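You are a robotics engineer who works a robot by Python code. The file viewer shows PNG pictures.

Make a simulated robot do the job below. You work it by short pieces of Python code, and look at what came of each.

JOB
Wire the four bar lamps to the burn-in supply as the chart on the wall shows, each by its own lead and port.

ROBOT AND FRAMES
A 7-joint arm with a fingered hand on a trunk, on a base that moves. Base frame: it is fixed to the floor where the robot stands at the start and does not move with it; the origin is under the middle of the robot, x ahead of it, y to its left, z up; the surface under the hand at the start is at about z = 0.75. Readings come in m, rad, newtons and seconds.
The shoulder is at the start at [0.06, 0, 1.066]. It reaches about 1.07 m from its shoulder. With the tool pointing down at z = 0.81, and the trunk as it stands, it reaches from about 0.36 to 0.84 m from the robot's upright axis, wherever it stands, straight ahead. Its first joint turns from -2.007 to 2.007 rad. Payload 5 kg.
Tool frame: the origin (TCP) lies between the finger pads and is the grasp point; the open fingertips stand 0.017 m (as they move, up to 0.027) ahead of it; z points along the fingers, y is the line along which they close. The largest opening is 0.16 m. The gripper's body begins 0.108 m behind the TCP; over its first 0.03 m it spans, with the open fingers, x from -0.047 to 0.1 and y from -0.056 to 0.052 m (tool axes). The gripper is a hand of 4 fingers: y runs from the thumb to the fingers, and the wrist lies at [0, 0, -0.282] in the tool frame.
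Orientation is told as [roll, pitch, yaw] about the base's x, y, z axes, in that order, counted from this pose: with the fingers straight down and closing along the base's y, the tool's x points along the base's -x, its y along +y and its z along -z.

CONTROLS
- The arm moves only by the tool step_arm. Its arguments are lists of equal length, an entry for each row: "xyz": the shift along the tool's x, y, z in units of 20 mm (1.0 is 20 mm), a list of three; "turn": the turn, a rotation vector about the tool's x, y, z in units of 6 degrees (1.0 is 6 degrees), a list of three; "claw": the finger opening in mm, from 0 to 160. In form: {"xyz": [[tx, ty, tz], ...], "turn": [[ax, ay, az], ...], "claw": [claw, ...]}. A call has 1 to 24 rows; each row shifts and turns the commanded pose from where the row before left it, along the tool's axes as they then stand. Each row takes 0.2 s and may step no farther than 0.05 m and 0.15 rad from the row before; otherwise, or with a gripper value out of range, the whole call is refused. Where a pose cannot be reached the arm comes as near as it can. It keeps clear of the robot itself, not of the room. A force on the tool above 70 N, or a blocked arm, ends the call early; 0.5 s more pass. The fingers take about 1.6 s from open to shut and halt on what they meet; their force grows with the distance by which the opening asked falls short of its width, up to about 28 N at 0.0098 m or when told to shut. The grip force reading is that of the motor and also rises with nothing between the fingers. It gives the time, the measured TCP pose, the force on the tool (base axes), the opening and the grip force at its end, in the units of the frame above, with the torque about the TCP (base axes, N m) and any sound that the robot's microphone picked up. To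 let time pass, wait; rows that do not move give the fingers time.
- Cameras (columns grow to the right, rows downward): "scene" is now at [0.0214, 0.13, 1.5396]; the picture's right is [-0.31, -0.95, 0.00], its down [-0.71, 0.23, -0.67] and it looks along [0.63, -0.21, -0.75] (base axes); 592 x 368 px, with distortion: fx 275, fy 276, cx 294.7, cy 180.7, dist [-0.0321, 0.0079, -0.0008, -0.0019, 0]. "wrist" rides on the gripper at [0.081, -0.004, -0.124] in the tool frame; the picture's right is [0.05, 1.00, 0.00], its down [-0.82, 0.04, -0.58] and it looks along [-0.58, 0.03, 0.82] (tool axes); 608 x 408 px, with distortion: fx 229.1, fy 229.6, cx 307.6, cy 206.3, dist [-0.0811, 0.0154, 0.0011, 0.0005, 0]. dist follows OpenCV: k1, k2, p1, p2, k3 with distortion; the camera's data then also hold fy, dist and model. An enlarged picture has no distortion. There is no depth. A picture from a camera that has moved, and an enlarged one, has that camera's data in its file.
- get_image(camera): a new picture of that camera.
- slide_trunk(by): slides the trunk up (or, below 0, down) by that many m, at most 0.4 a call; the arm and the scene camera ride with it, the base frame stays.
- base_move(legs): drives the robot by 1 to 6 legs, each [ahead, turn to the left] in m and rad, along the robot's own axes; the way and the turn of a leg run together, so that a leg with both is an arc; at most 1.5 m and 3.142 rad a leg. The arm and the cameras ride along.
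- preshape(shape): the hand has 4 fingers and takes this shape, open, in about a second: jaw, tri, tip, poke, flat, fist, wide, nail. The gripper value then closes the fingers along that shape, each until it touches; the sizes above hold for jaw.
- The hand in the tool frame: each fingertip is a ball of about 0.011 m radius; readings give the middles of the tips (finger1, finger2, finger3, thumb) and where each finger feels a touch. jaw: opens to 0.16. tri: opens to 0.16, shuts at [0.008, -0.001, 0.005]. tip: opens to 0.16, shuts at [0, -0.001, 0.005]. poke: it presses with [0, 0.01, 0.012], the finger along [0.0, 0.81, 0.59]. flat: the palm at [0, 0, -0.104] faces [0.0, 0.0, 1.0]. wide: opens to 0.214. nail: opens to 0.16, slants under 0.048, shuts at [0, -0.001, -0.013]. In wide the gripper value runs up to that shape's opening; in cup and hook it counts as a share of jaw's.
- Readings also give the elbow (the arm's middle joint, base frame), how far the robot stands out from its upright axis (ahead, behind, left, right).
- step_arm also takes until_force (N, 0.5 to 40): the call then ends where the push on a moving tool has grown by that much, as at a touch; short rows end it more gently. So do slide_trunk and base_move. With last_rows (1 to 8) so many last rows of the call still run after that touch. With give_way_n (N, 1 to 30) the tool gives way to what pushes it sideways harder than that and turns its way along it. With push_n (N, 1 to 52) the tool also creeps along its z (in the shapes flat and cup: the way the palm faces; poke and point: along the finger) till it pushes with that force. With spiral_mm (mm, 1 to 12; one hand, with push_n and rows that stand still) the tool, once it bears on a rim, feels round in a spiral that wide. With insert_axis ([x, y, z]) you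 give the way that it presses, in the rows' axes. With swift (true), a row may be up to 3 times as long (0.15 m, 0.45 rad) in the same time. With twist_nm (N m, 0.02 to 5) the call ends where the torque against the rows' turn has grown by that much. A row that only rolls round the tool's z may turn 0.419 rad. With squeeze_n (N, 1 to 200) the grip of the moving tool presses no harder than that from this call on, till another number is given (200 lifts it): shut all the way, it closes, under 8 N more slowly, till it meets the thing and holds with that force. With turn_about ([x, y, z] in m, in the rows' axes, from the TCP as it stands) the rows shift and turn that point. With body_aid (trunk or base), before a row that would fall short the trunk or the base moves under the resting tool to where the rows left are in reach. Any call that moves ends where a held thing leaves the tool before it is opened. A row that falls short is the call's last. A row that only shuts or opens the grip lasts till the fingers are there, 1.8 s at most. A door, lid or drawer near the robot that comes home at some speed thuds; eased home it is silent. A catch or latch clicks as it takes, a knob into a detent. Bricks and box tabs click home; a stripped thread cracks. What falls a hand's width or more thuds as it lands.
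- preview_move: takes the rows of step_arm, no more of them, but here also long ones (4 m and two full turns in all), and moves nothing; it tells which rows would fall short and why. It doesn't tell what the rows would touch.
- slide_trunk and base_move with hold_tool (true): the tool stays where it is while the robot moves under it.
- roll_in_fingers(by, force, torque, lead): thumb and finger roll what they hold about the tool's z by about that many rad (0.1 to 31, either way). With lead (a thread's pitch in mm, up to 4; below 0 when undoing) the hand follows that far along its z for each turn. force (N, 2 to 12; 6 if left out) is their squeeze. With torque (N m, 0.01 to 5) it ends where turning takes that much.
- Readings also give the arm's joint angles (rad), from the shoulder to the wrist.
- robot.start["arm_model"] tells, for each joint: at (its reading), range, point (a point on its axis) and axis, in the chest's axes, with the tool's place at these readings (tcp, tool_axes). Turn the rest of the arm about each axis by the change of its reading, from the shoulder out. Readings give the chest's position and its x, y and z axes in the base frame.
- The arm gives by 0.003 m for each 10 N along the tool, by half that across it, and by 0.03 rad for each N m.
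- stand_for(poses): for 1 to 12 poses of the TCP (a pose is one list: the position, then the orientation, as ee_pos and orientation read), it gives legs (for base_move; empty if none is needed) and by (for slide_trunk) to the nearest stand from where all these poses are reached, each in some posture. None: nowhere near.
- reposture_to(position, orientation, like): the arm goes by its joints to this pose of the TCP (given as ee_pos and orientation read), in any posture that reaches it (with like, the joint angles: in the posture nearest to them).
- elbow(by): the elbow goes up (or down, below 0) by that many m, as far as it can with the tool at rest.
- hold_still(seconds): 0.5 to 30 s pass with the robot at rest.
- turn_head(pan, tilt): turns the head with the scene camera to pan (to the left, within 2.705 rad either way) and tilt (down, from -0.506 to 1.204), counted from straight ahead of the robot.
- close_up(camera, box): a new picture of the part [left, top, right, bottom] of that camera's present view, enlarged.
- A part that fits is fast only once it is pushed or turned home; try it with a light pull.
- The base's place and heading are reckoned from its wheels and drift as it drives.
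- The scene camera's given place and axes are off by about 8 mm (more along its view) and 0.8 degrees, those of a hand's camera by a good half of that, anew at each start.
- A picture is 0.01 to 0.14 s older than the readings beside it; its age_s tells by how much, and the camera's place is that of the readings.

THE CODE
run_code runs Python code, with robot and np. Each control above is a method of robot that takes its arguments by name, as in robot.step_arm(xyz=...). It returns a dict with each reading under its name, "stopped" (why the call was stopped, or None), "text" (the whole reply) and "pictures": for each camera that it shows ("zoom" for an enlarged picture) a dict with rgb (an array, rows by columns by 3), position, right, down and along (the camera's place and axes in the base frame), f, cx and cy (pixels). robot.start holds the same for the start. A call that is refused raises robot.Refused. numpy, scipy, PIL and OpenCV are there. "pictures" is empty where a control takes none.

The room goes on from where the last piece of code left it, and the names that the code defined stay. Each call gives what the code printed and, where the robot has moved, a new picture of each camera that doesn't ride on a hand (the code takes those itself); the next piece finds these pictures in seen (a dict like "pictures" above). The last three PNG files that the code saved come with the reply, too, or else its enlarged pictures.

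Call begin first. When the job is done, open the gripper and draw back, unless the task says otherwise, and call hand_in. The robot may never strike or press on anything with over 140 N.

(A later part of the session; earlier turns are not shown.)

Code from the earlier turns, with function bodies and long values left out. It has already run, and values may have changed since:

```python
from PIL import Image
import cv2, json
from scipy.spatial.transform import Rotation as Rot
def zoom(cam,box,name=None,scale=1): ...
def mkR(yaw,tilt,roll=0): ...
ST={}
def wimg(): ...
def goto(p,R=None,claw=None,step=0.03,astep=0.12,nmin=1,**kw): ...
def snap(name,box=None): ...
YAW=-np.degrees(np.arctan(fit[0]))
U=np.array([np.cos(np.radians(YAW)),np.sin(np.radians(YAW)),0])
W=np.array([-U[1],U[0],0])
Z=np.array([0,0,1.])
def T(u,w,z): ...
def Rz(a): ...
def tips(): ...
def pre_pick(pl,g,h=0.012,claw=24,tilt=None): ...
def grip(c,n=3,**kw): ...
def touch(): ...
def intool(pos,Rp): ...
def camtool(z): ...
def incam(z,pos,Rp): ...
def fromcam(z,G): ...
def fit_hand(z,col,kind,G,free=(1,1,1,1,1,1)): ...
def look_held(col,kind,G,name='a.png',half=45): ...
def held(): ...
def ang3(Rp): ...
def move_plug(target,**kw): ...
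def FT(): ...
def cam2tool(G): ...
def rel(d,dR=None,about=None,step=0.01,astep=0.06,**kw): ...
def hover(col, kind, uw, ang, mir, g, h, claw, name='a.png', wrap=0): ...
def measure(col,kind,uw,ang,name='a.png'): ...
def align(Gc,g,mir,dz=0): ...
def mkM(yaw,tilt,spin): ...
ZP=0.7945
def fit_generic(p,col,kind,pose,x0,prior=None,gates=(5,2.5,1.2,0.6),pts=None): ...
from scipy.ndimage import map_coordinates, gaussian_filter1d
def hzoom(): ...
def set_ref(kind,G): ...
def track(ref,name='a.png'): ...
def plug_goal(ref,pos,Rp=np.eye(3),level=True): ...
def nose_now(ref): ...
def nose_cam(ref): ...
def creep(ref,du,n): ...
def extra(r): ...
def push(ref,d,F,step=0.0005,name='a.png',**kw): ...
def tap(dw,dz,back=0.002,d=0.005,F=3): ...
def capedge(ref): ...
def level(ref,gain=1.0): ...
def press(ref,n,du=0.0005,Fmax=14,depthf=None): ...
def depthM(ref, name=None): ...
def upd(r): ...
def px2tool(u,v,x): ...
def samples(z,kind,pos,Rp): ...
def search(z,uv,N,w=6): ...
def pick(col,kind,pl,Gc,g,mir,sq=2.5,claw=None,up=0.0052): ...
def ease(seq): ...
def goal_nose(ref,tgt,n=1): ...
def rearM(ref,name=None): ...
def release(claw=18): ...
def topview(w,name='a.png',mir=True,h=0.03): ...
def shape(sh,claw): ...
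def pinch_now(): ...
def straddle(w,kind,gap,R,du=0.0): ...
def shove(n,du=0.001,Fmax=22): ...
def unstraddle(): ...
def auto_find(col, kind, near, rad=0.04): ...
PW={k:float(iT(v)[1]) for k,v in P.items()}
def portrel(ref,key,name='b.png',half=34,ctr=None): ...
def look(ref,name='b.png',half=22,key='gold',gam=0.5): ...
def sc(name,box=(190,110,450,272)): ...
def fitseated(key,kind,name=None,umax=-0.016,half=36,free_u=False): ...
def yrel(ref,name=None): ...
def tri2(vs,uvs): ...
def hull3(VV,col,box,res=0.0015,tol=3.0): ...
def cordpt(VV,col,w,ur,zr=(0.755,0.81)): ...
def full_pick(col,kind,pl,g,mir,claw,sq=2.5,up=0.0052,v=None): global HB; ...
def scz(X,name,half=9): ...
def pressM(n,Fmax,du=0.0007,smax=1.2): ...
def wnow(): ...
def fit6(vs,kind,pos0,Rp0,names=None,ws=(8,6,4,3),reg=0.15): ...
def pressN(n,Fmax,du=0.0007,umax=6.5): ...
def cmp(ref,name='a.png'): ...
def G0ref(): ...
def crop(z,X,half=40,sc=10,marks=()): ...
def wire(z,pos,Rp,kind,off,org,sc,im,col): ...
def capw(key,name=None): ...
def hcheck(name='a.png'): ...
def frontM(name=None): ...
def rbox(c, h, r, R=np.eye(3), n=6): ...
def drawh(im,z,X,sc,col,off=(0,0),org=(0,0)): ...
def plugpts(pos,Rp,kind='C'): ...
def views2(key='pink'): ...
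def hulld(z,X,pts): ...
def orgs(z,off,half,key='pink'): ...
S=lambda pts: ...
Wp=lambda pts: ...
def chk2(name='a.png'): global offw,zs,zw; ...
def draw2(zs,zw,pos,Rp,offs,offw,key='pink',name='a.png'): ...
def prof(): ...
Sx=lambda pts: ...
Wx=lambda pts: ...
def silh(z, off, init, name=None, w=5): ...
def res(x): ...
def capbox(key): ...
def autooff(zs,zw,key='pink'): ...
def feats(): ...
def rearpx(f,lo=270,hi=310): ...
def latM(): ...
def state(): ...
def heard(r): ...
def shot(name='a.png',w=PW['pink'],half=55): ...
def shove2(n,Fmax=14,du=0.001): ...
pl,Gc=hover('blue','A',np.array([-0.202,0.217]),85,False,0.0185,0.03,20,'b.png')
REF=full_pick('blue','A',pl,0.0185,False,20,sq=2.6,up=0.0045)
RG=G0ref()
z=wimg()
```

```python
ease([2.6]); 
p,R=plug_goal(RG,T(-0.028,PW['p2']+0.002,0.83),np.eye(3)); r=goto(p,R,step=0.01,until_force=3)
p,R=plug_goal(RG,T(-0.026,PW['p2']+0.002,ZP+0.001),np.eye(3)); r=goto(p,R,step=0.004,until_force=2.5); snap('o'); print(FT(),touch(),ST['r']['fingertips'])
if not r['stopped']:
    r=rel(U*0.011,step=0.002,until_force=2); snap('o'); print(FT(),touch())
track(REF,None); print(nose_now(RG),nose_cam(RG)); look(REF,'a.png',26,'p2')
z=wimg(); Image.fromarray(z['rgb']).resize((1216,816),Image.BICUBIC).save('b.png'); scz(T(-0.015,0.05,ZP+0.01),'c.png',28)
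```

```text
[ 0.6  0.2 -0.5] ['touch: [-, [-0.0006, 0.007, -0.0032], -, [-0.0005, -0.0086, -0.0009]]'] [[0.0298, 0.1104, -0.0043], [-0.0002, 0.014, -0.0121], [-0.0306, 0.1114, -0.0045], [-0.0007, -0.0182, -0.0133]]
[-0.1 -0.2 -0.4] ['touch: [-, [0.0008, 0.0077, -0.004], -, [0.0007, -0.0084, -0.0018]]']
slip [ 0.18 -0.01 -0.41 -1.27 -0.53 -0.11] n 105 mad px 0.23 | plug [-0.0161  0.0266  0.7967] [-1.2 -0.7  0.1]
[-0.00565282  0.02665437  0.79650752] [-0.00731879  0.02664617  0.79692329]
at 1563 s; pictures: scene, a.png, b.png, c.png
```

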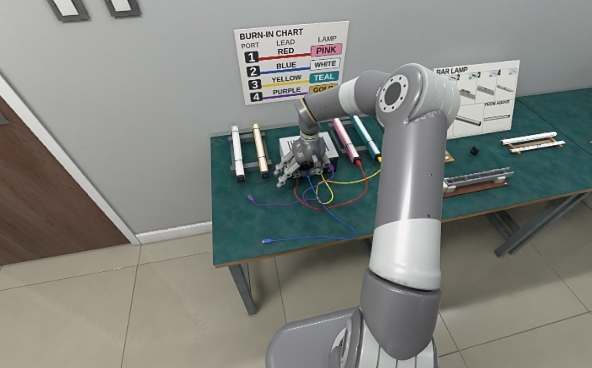

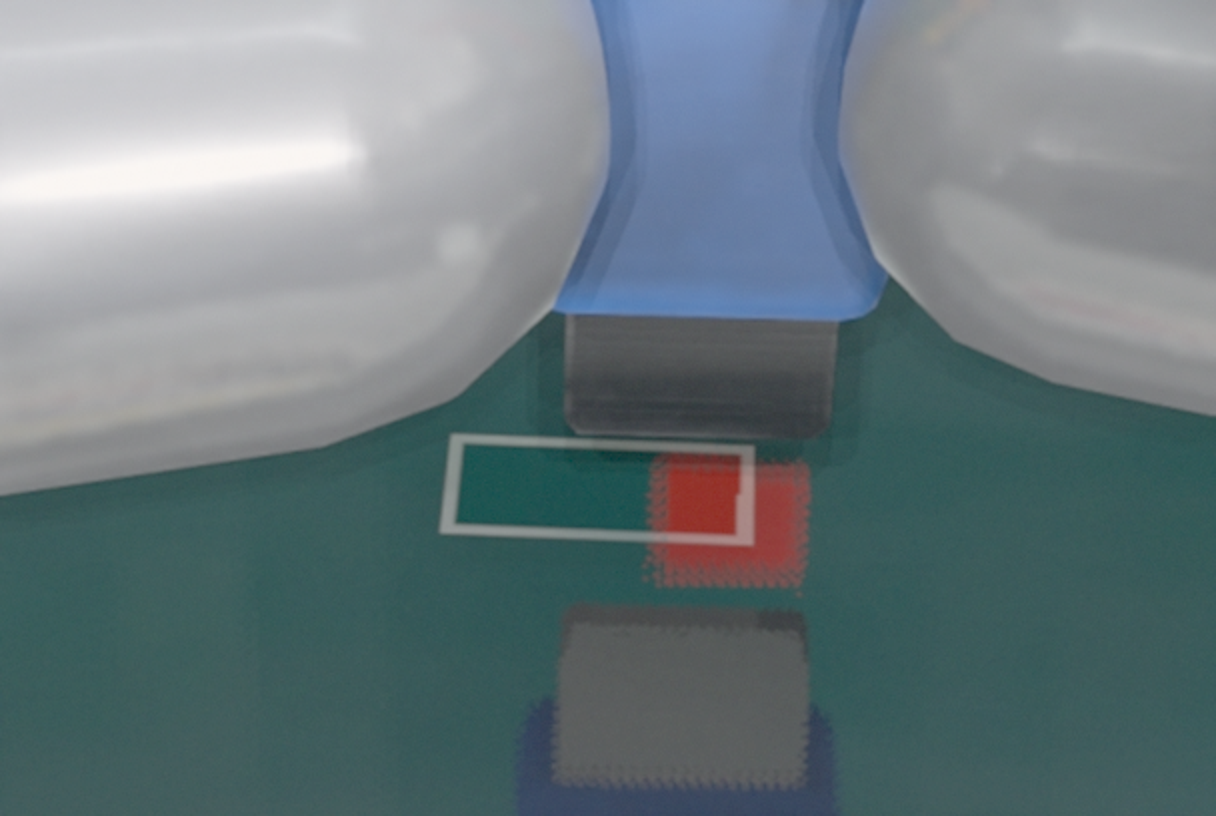

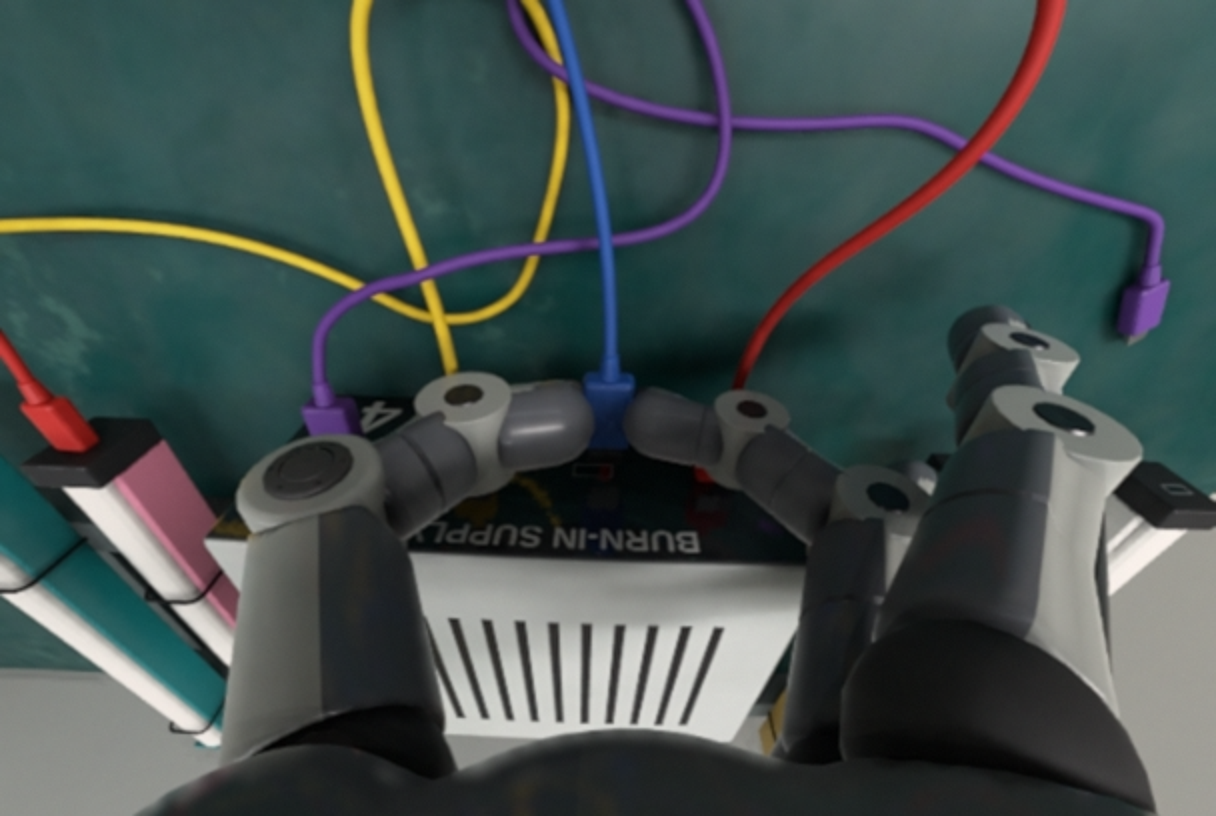

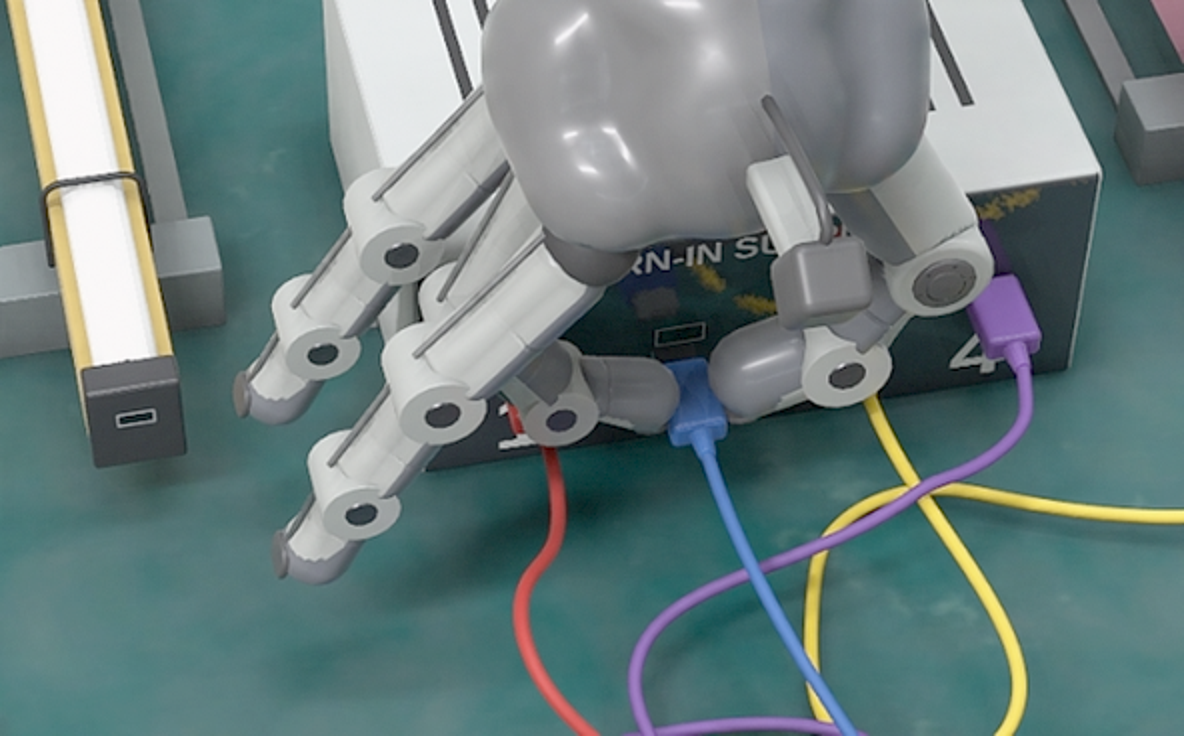

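```python
r=rel(U*0.0035-W*0.0043-Z*0.0008,step=0.0015,until_force=2.5); snap('o'); print(FT(),touch()); print(nose_now(RG),nose_cam(RG)); look(REF,'a.png',26,'p2')
```

```text
[-0.4  0.3 -0.2] ['touch: [-, [0.0001, 0.006, -0.0034], -, [0.0002, -0.0097, -0.0015]]']
[-0.00175468  0.0220322   0.79610752] [-0.00252232  0.02338766  0.79715624]
at 1565 s; pictures: scene, a.png
```

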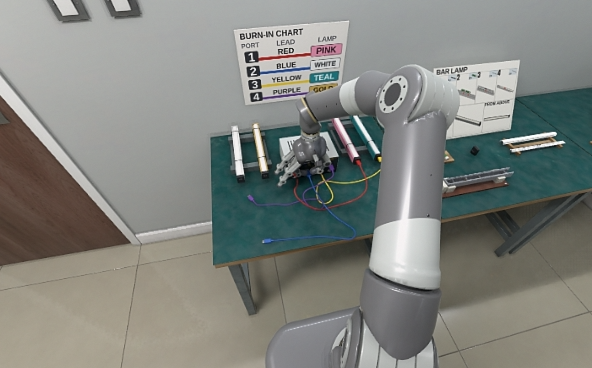

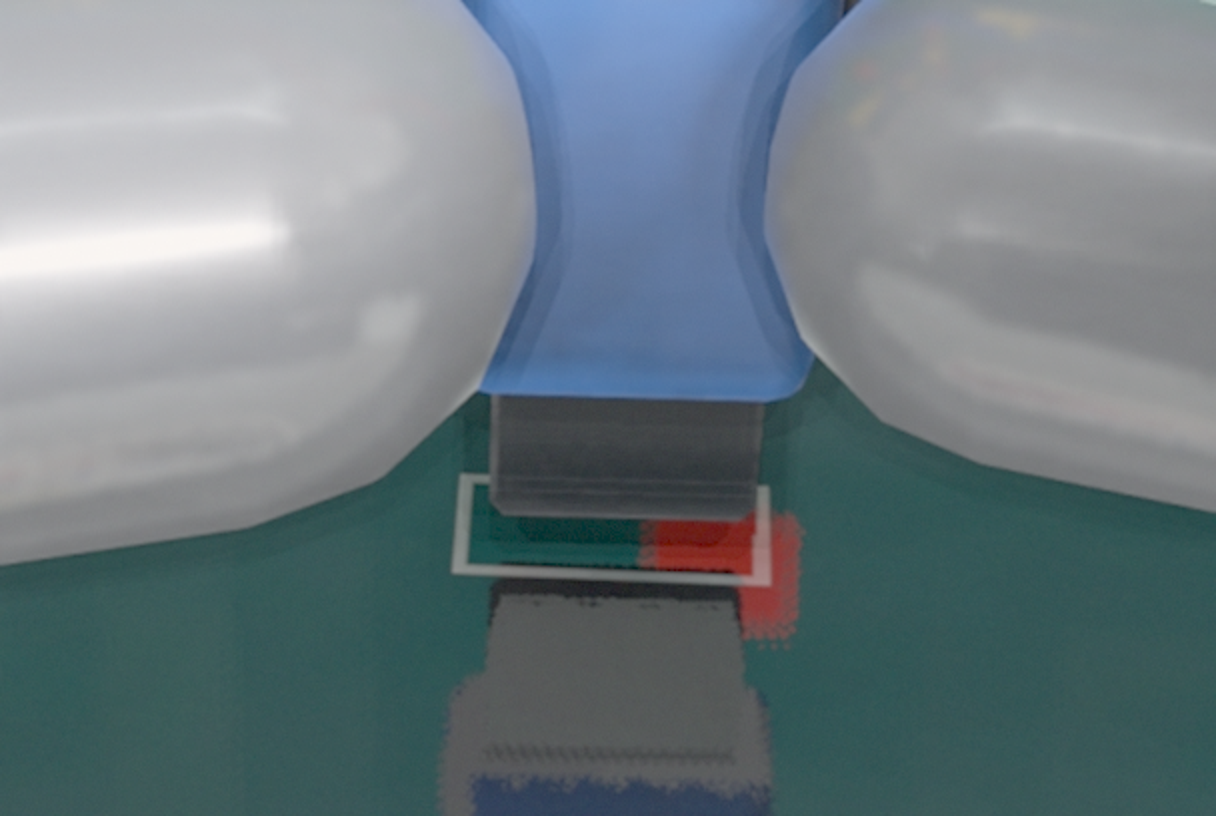

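```python
def fe(lo,hi,th=5):
    z=hzoom(); g=cv2.cvtColor(z['rgb'][:,200:410],cv2.COLOR_RGB2LAB).astype(np.float32)
    pr=g[:,96:114].mean(1); gr=np.linalg.norm(gaussian_filter1d(pr,0.8,axis=0,order=1)*[1,2,2],axis=1)
    return [(round(float(i+(gr[i-1]-gr[i+1])/(2*(gr[i-1]-2*gr[i]+gr[i+1]))),1),int(gr[i])) for i in range(lo,hi) if gr[i]>gr[i-1] and gr[i]>=gr[i+1] and gr[i]>th]
def front(lo=235,hi=290):
    z=hzoom(); g=cv2.cvtColor(z['rgb'][:,200:410],cv2.COLOR_RGB2LAB).astype(np.float32)[:,96:114].mean(1); gr=np.linalg.norm(gaussian_filter1d(g[:,1:],0.9,axis=0,order=1),axis=1)
    i=lo+gr[lo:hi].argmax(); return round(float(i+(gr[i-1]-gr[i+1])/(2*(gr[i-1]-2*gr[i]+gr[i+1]))),1)
def stN(): 
    q=((nose_now(RG)+nose_cam(RG))*500).round(1); f=front(); print('F',FT(),'nose',q,'front',f,'w',ST['r']['grip_width'],heard(ST['r'])); return f,q
f0,q=stN()
rel(U*0.002-W*0.0003,step=0.001); snap('o'); stN(); look(REF,'b.png',26,'p2')
for i in range(4):
    rel(U*0.0008); snap('o'); f,q=stN()
    if abs(f-f0)>1.5 or FT()[0]<-2: break
look(REF,'a.png',26,'p2'); print(touch())
```

```text
F [-0.4  0.3 -0.2] nose [ -2.1  22.7 796.6] front 268.9 w 0.0085 []
F [ 0.1 -0.2  0. ] nose [-1.000e-01  2.190e+01  7.958e+02] front 268.9 w 0.0085 []
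F [-0.1 -0.3 -0.2] nose [2.00e-01 2.22e+01 7.96e+02] front 256.2 w 0.0084 []
['touch: [-, [-0.0035, 0.0074, -0.0027], -, [-0.002, -0.0087, -0.0023]]']
at 1568 s; pictures: scene, b.png, a.png
```

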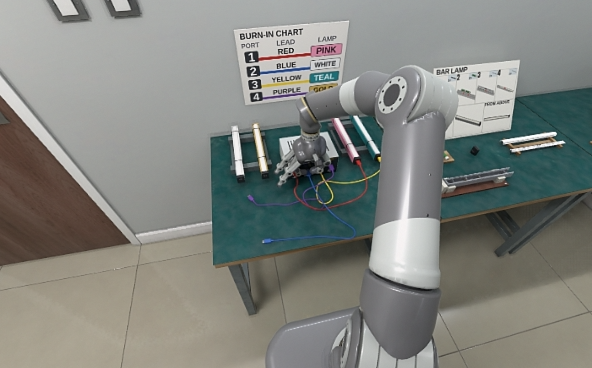

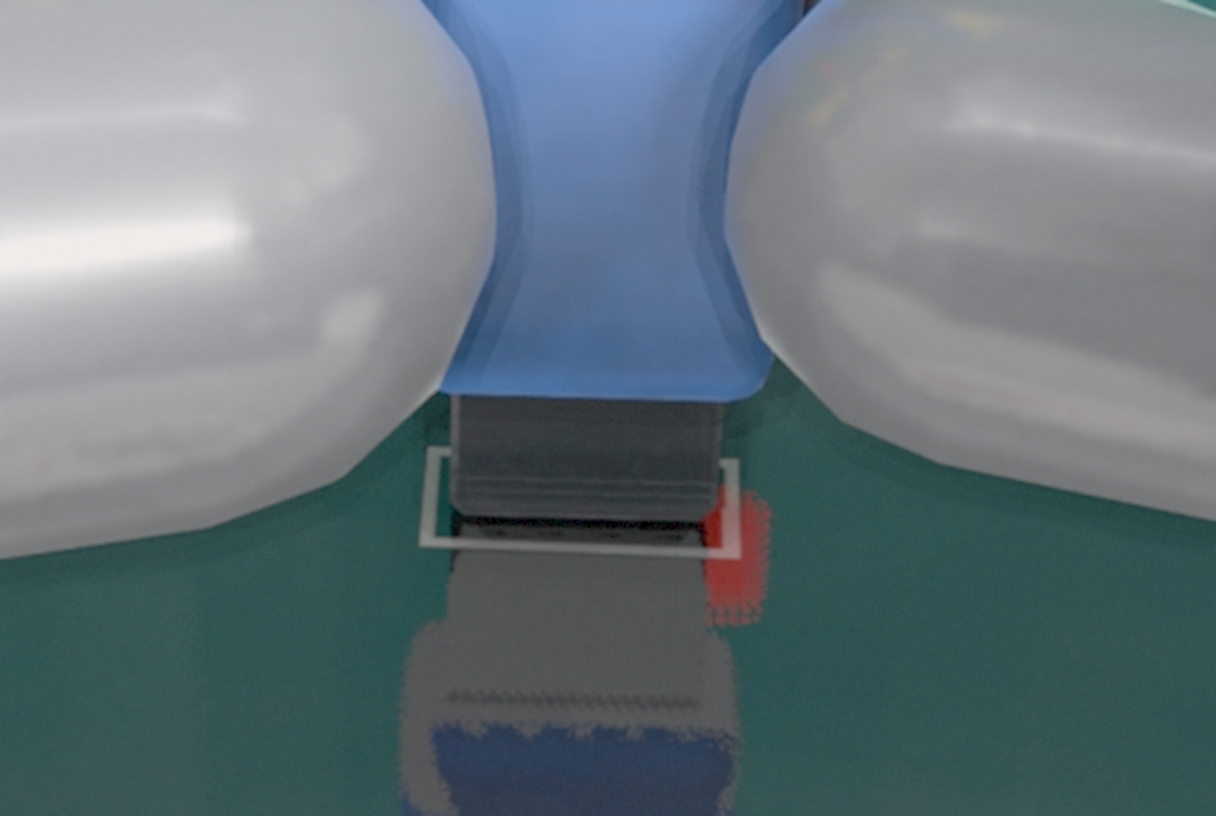

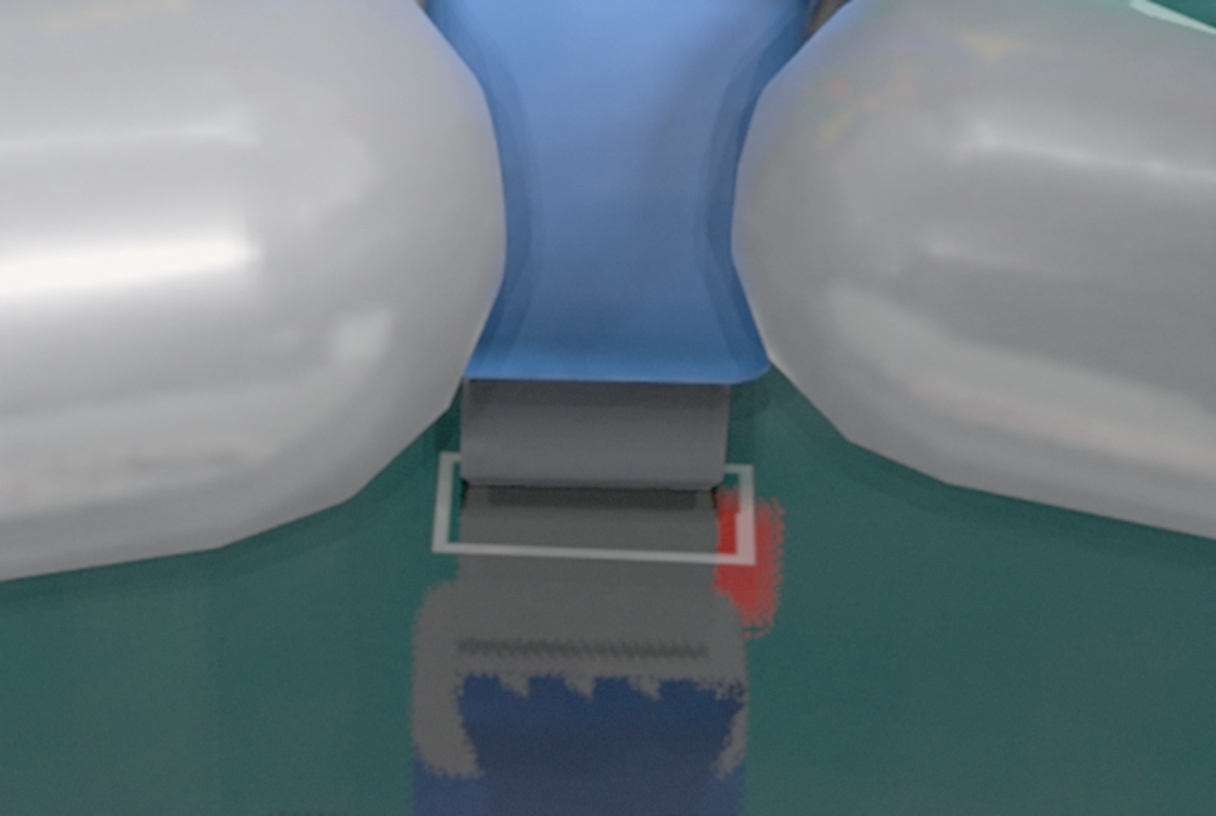

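```python
rel(-U*0.003,step=0.001); ease([4]); snap('o'); print(FT(),touch())
REF['x']=np.array([0,0,-2.,0,5,0]); track(REF,None); track(REF,'b.png'); cmp(REF,'a.png')
```

```text
[0.4 0.9 0.3] ['touch: [-, [-0.0033, 0.0063, -0.0033], [-0.0313, 0.075, -0.0386], [-0.0032, -0.0098, -0.0016]]']
slip [-0.19 -0.31 -1.35  1.61  3.75  0.06] n 105 mad px 0.23 | plug [-0.0132  0.0225  0.7937] [1.7 3.6 0.3]
slip [-0.21 -0.31 -1.3   1.62  3.83  0.03] n 105 mad px 0.23 | plug [-0.0132  0.0225  0.7937] [1.7 3.7 0.2]
[(np.float64(30.1), 6), (np.float64(34.0), 5), (np.float64(92.5), 6), (np.float64(95.6), 7), (np.float64(103.4), 12), (np.float64(111.4), 4), (np.float64(265.0), 5), (np.float64(269.0), 35), (np.float64(307.2), 4), (np.float64(310.4), 17)]
[(np.float64(25.1), 4), (np.float64(27.0), 5), (np.float64(31.3), 5), (np.float64(34.3), 4), (np.float64(88.3), 8), (np.float64(93.0), 6), (np.float64(99.2), 11), (np.float64(104.1), 6), (np.float64(109.3), 8), (np.float64(256.9), 27), (np.float64(293.7), 10), (np.float64(299.6), 11), (np.float64(302.7), 12), (np.float64(312.7), 4), (np.float64(322.7), 7), (np.float64(330.5), 22), (np.float64(333.9), 20), (np.float64(389.9), 4)]
at 1570 s; pictures: scene, b.png, a.png
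```

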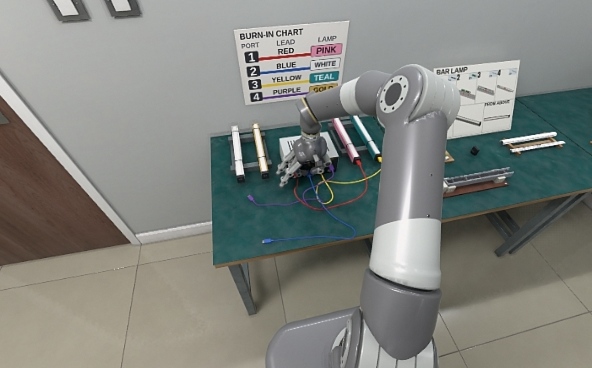

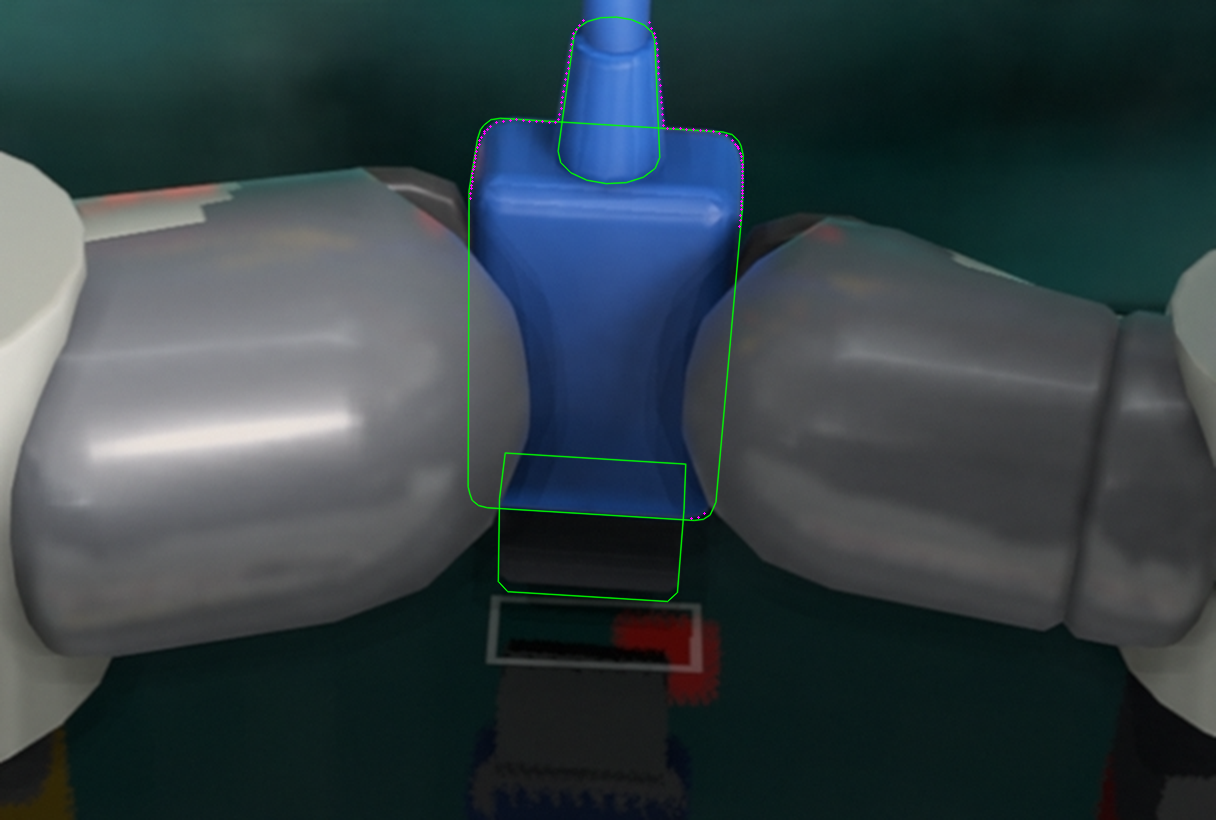

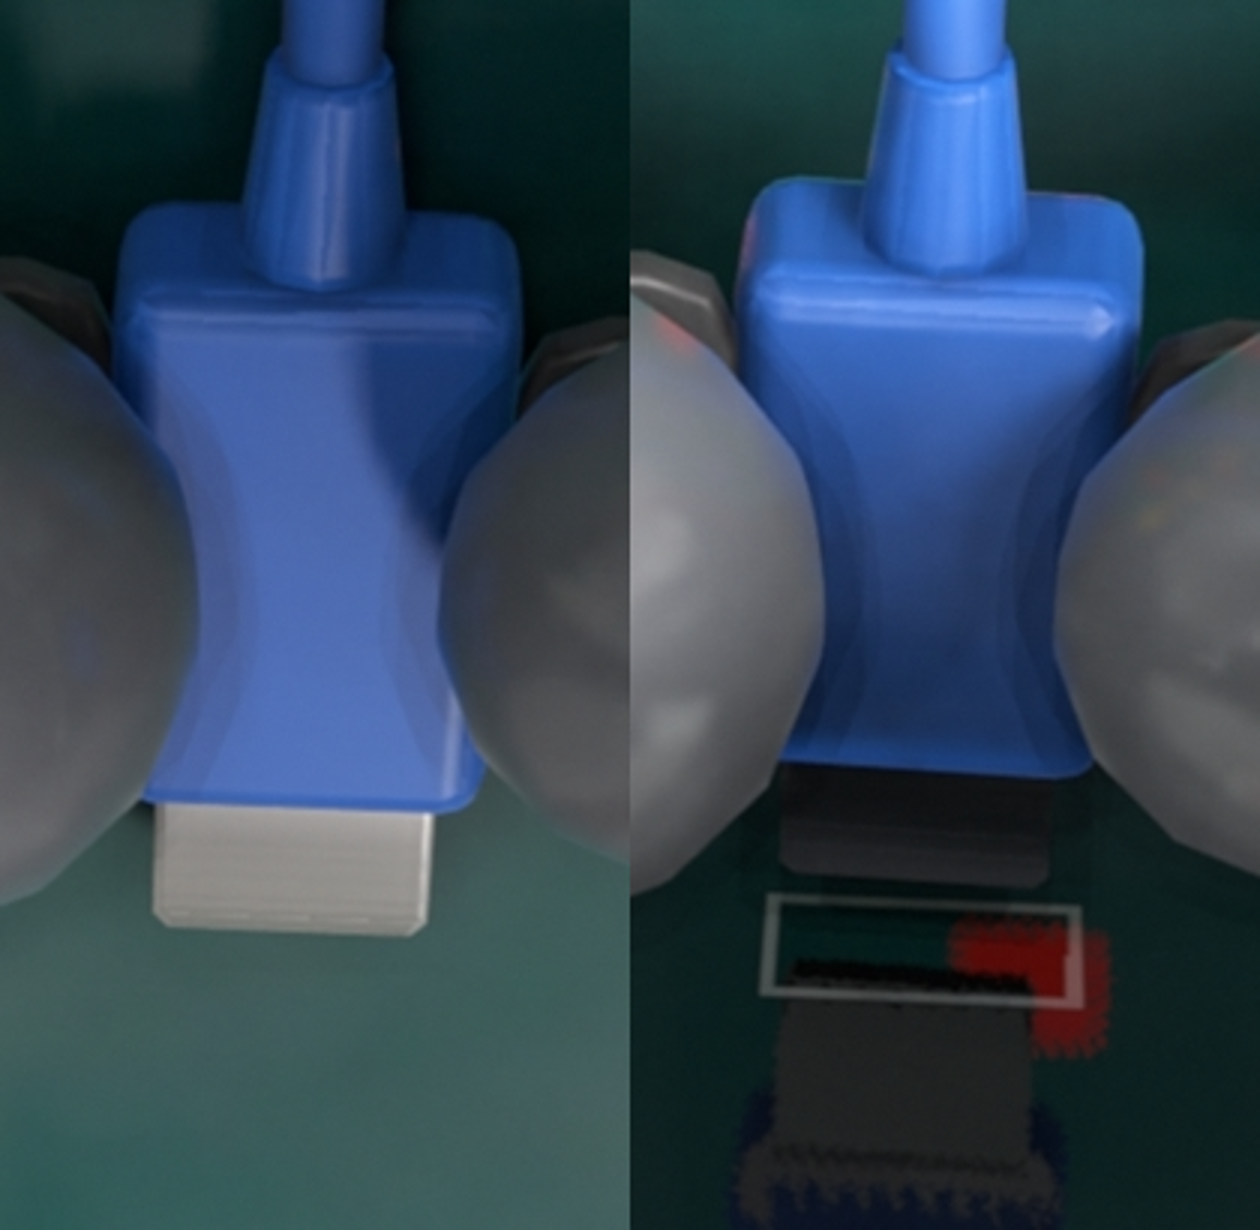

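```python
pin=ST['p'].copy()
rel(-U*0.001,Rot.from_rotvec(-W*np.radians(4.0)).as_matrix(),pin,astep=0.03); snap('o'); track(REF,None); print(FT(),touch()); print(nose_now(REF),nose_cam(REF)); look(REF,'a.png',26,'p2')
```

```text
slip [-0.2  -0.49 -1.76 -1.2   3.59 -0.24] n 105 mad px 0.24 | plug [-0.013   0.0209  0.794 ] [-0.9 -0.6 -0. ]
[-0.   0.7 -0.2] ['touch: [-, [-0.003, 0.0065, -0.0017], -, [-0.0029, -0.01, -0.0025]]']
[-0.00491187  0.02083705  0.79480807] [-0.00401996  0.02089021  0.7940551 ]
at 1571 s; pictures: scene, a.png
```

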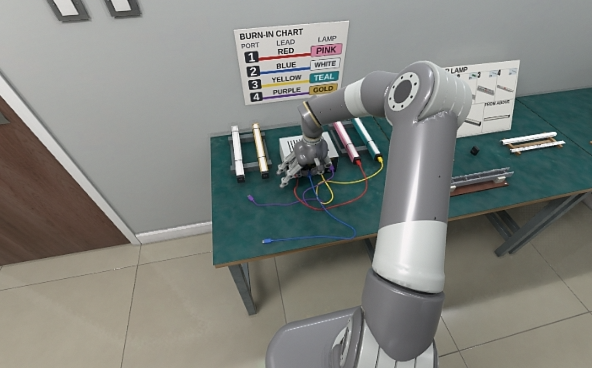

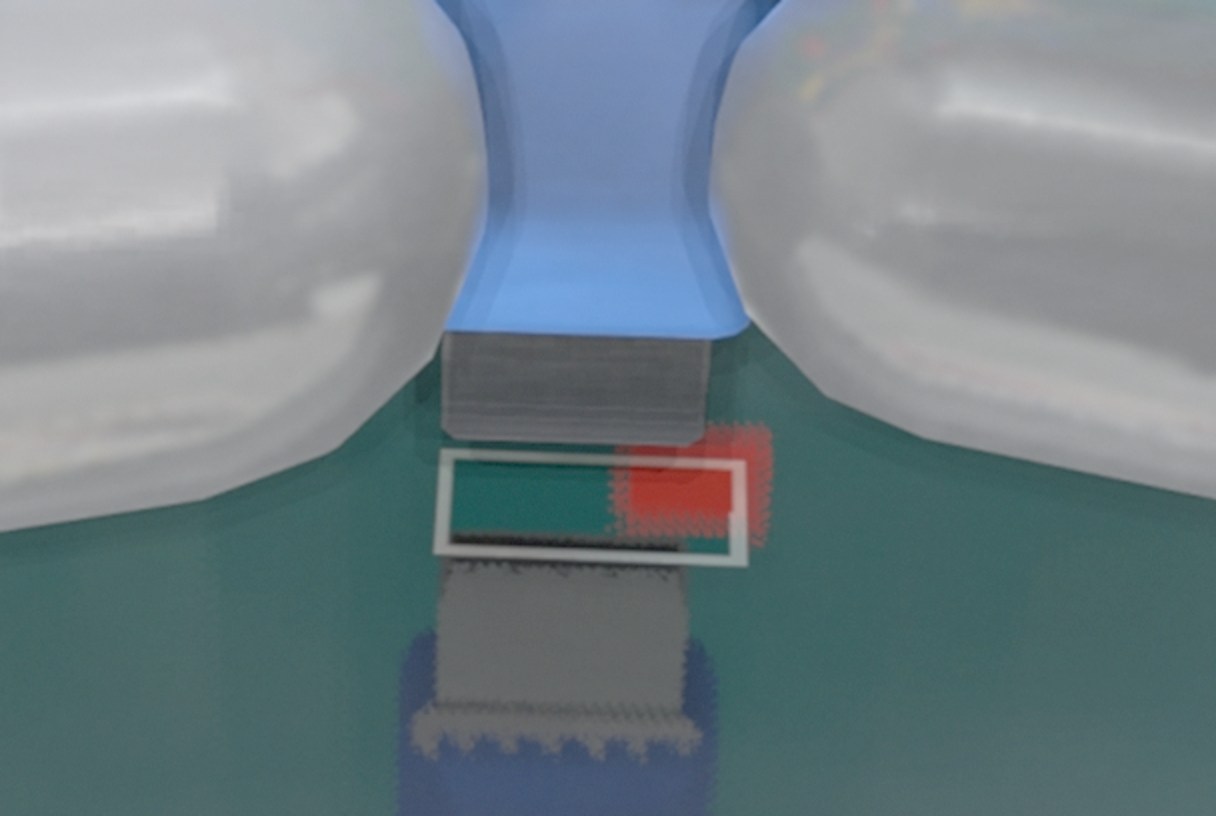

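```python
rel(U*0.0022+W*0.001+Z*0.0025,step=0.001); snap('o'); print(FT(),touch()); print(nose_now(REF),nose_cam(REF)); look(REF,'a.png',20,'p2')
```

```text
[0.1 0.4 0.1] ['touch: [-, [-0.0038, 0.0058, -0.0029], -, [-0.0032, -0.0098, -0.0025]]']
[-0.00262796  0.02207953  0.79700807] [-0.00311286  0.0218774   0.79656704]
at 1573 s; pictures: scene, a.png
```

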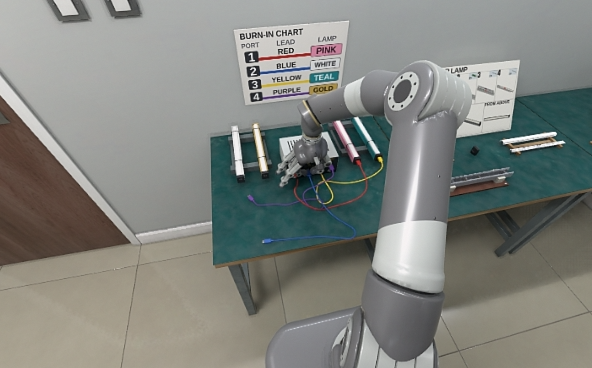

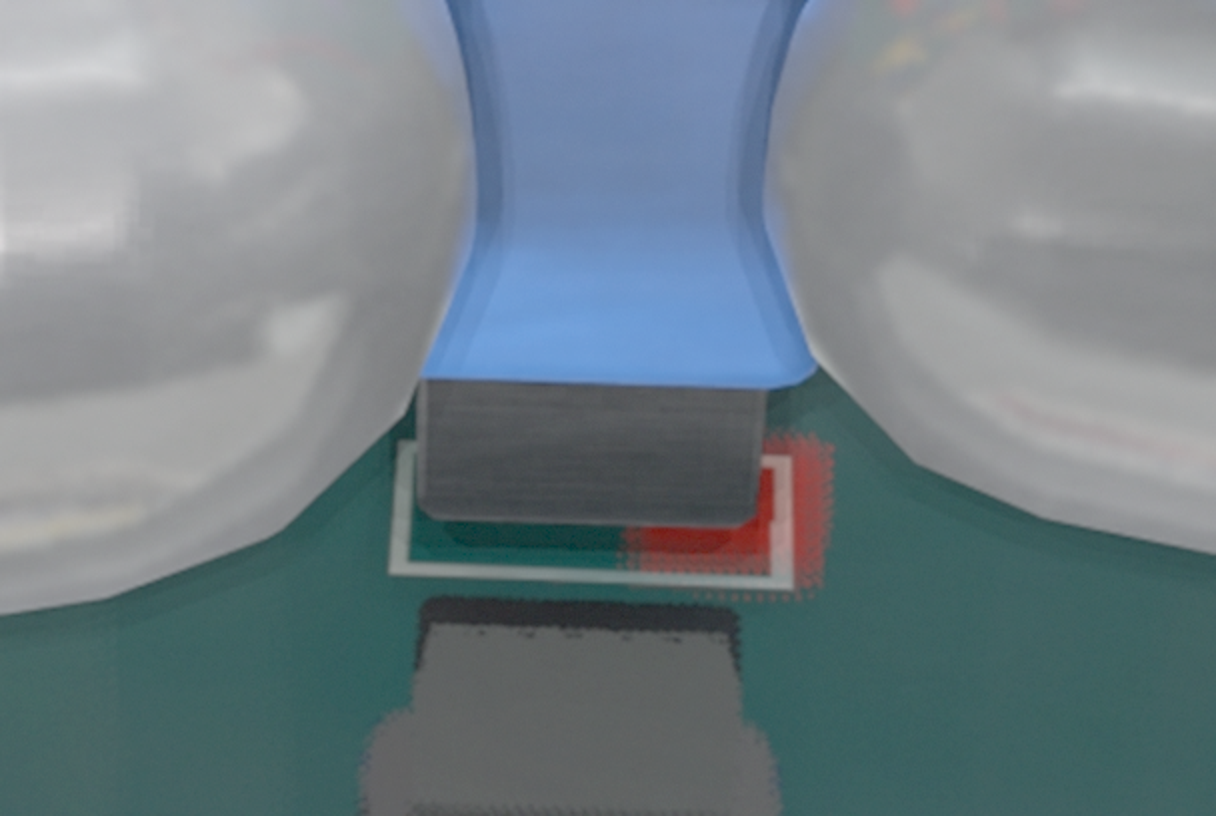

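```python
f0,q=stN(); rel(U*0.0016+W*0.0001,step=0.001); snap('o'); stN(); look(REF,'a.png',20,'p2')
```

```text
F [0.1 0.4 0.1] nose [ -2.9  22.6 800.2] front 254.6 w 0.0075 []
F [-0.2 -0.2 -0.2] nose [ -0.9  23.4 800.2] front 254.6 w 0.0075 []
at 1574 s; pictures: scene, a.png
```

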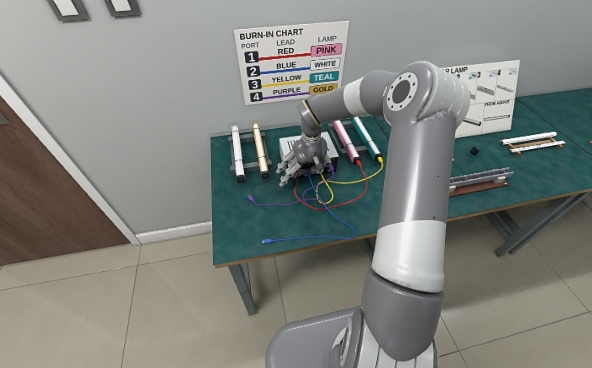

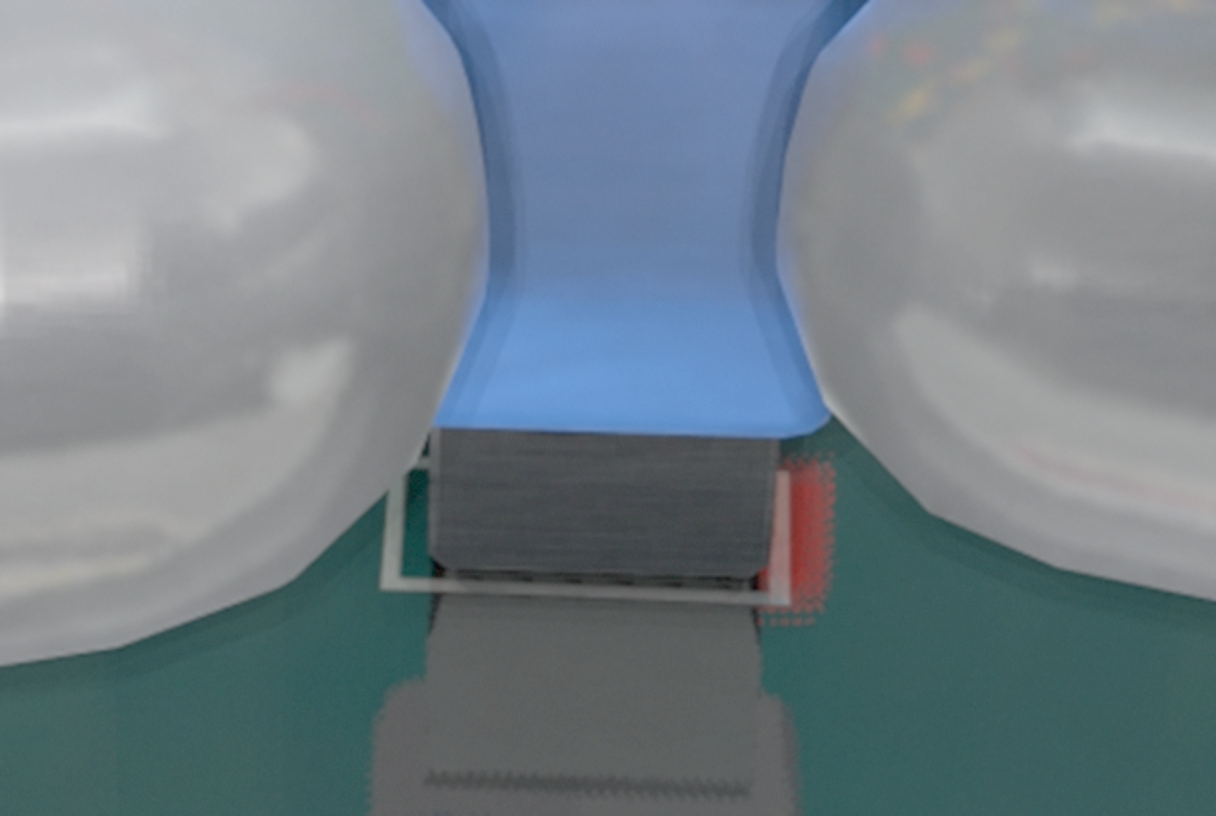

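```python
rel(-W*0.0007); snap('o'); stN(); look(REF,'a.png',20,'p2')
```

```text
F [-0.1 -0.2 -0.3] nose [ -1.6  22.2 800.3] front 254.6 w 0.0075 []
at 1575 s; pictures: scene, a.png
```

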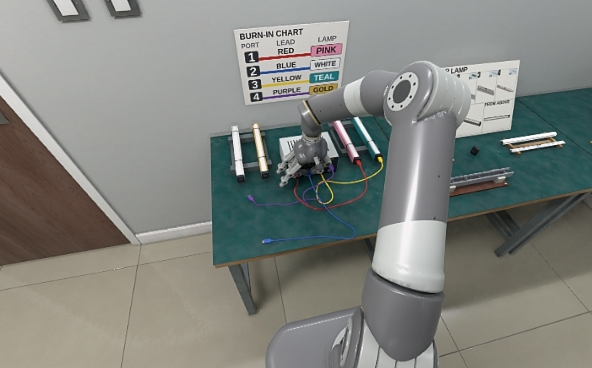

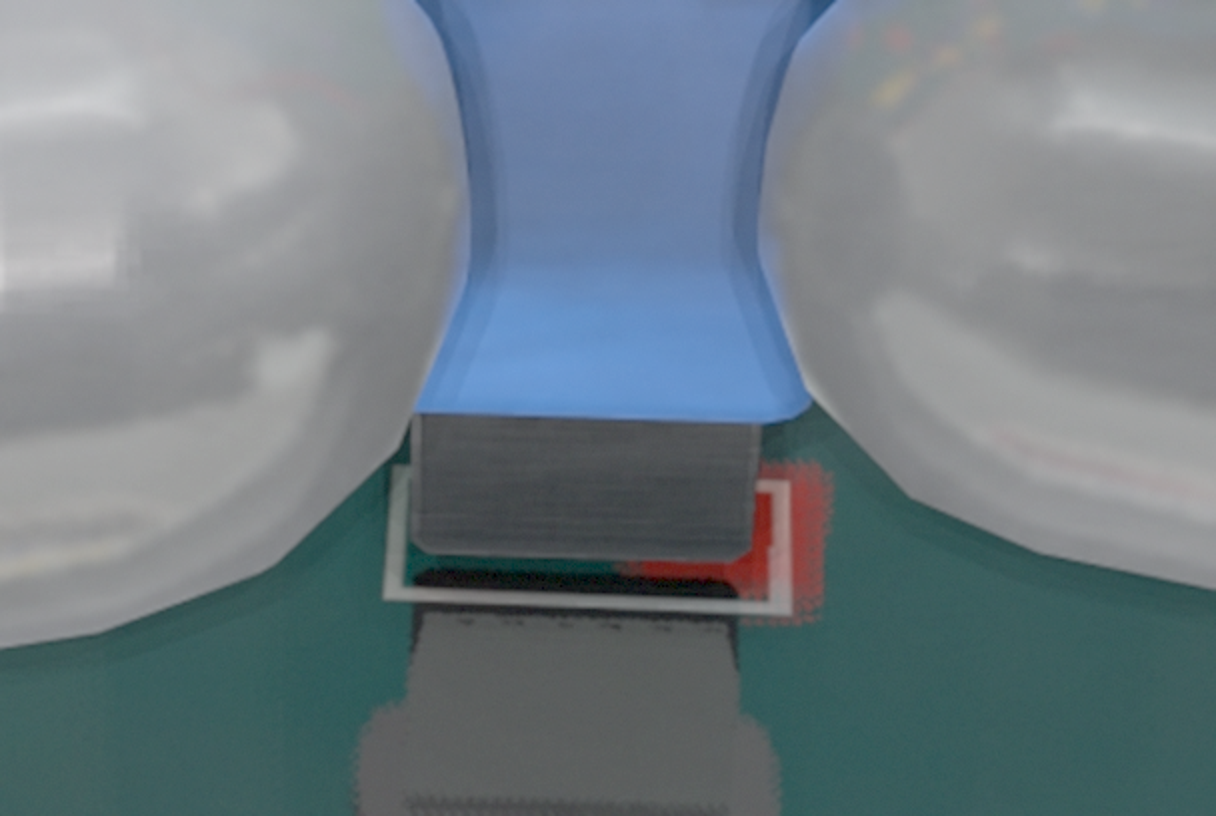

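```python
for i in range(5):
    rel(U*0.0007); snap('o'); f,q=stN()
    if i==0: look(REF,'b.png',20,'p2')
    if abs(f-f0)>1.5 or FT()[0]<-2 or q[0]>2: break
look(REF,'a.png',20,'p2'); print(touch())
```

```text
F [ 0.1  0.2 -0.3] nose [-2.000e-01  2.260e+01  8.001e+02] front 254.6 w 0.0075 []
F [ 0.   0.2 -0.2] nose [-1.000e-01  2.250e+01  7.998e+02] front 236.4 w 0.0075 []
['touch: [-, [0.0042, 0.0056, -0.0008], -, [0.0046, -0.0096, -0.0017]]']
at 1577 s; pictures: scene, b.png, a.png
```

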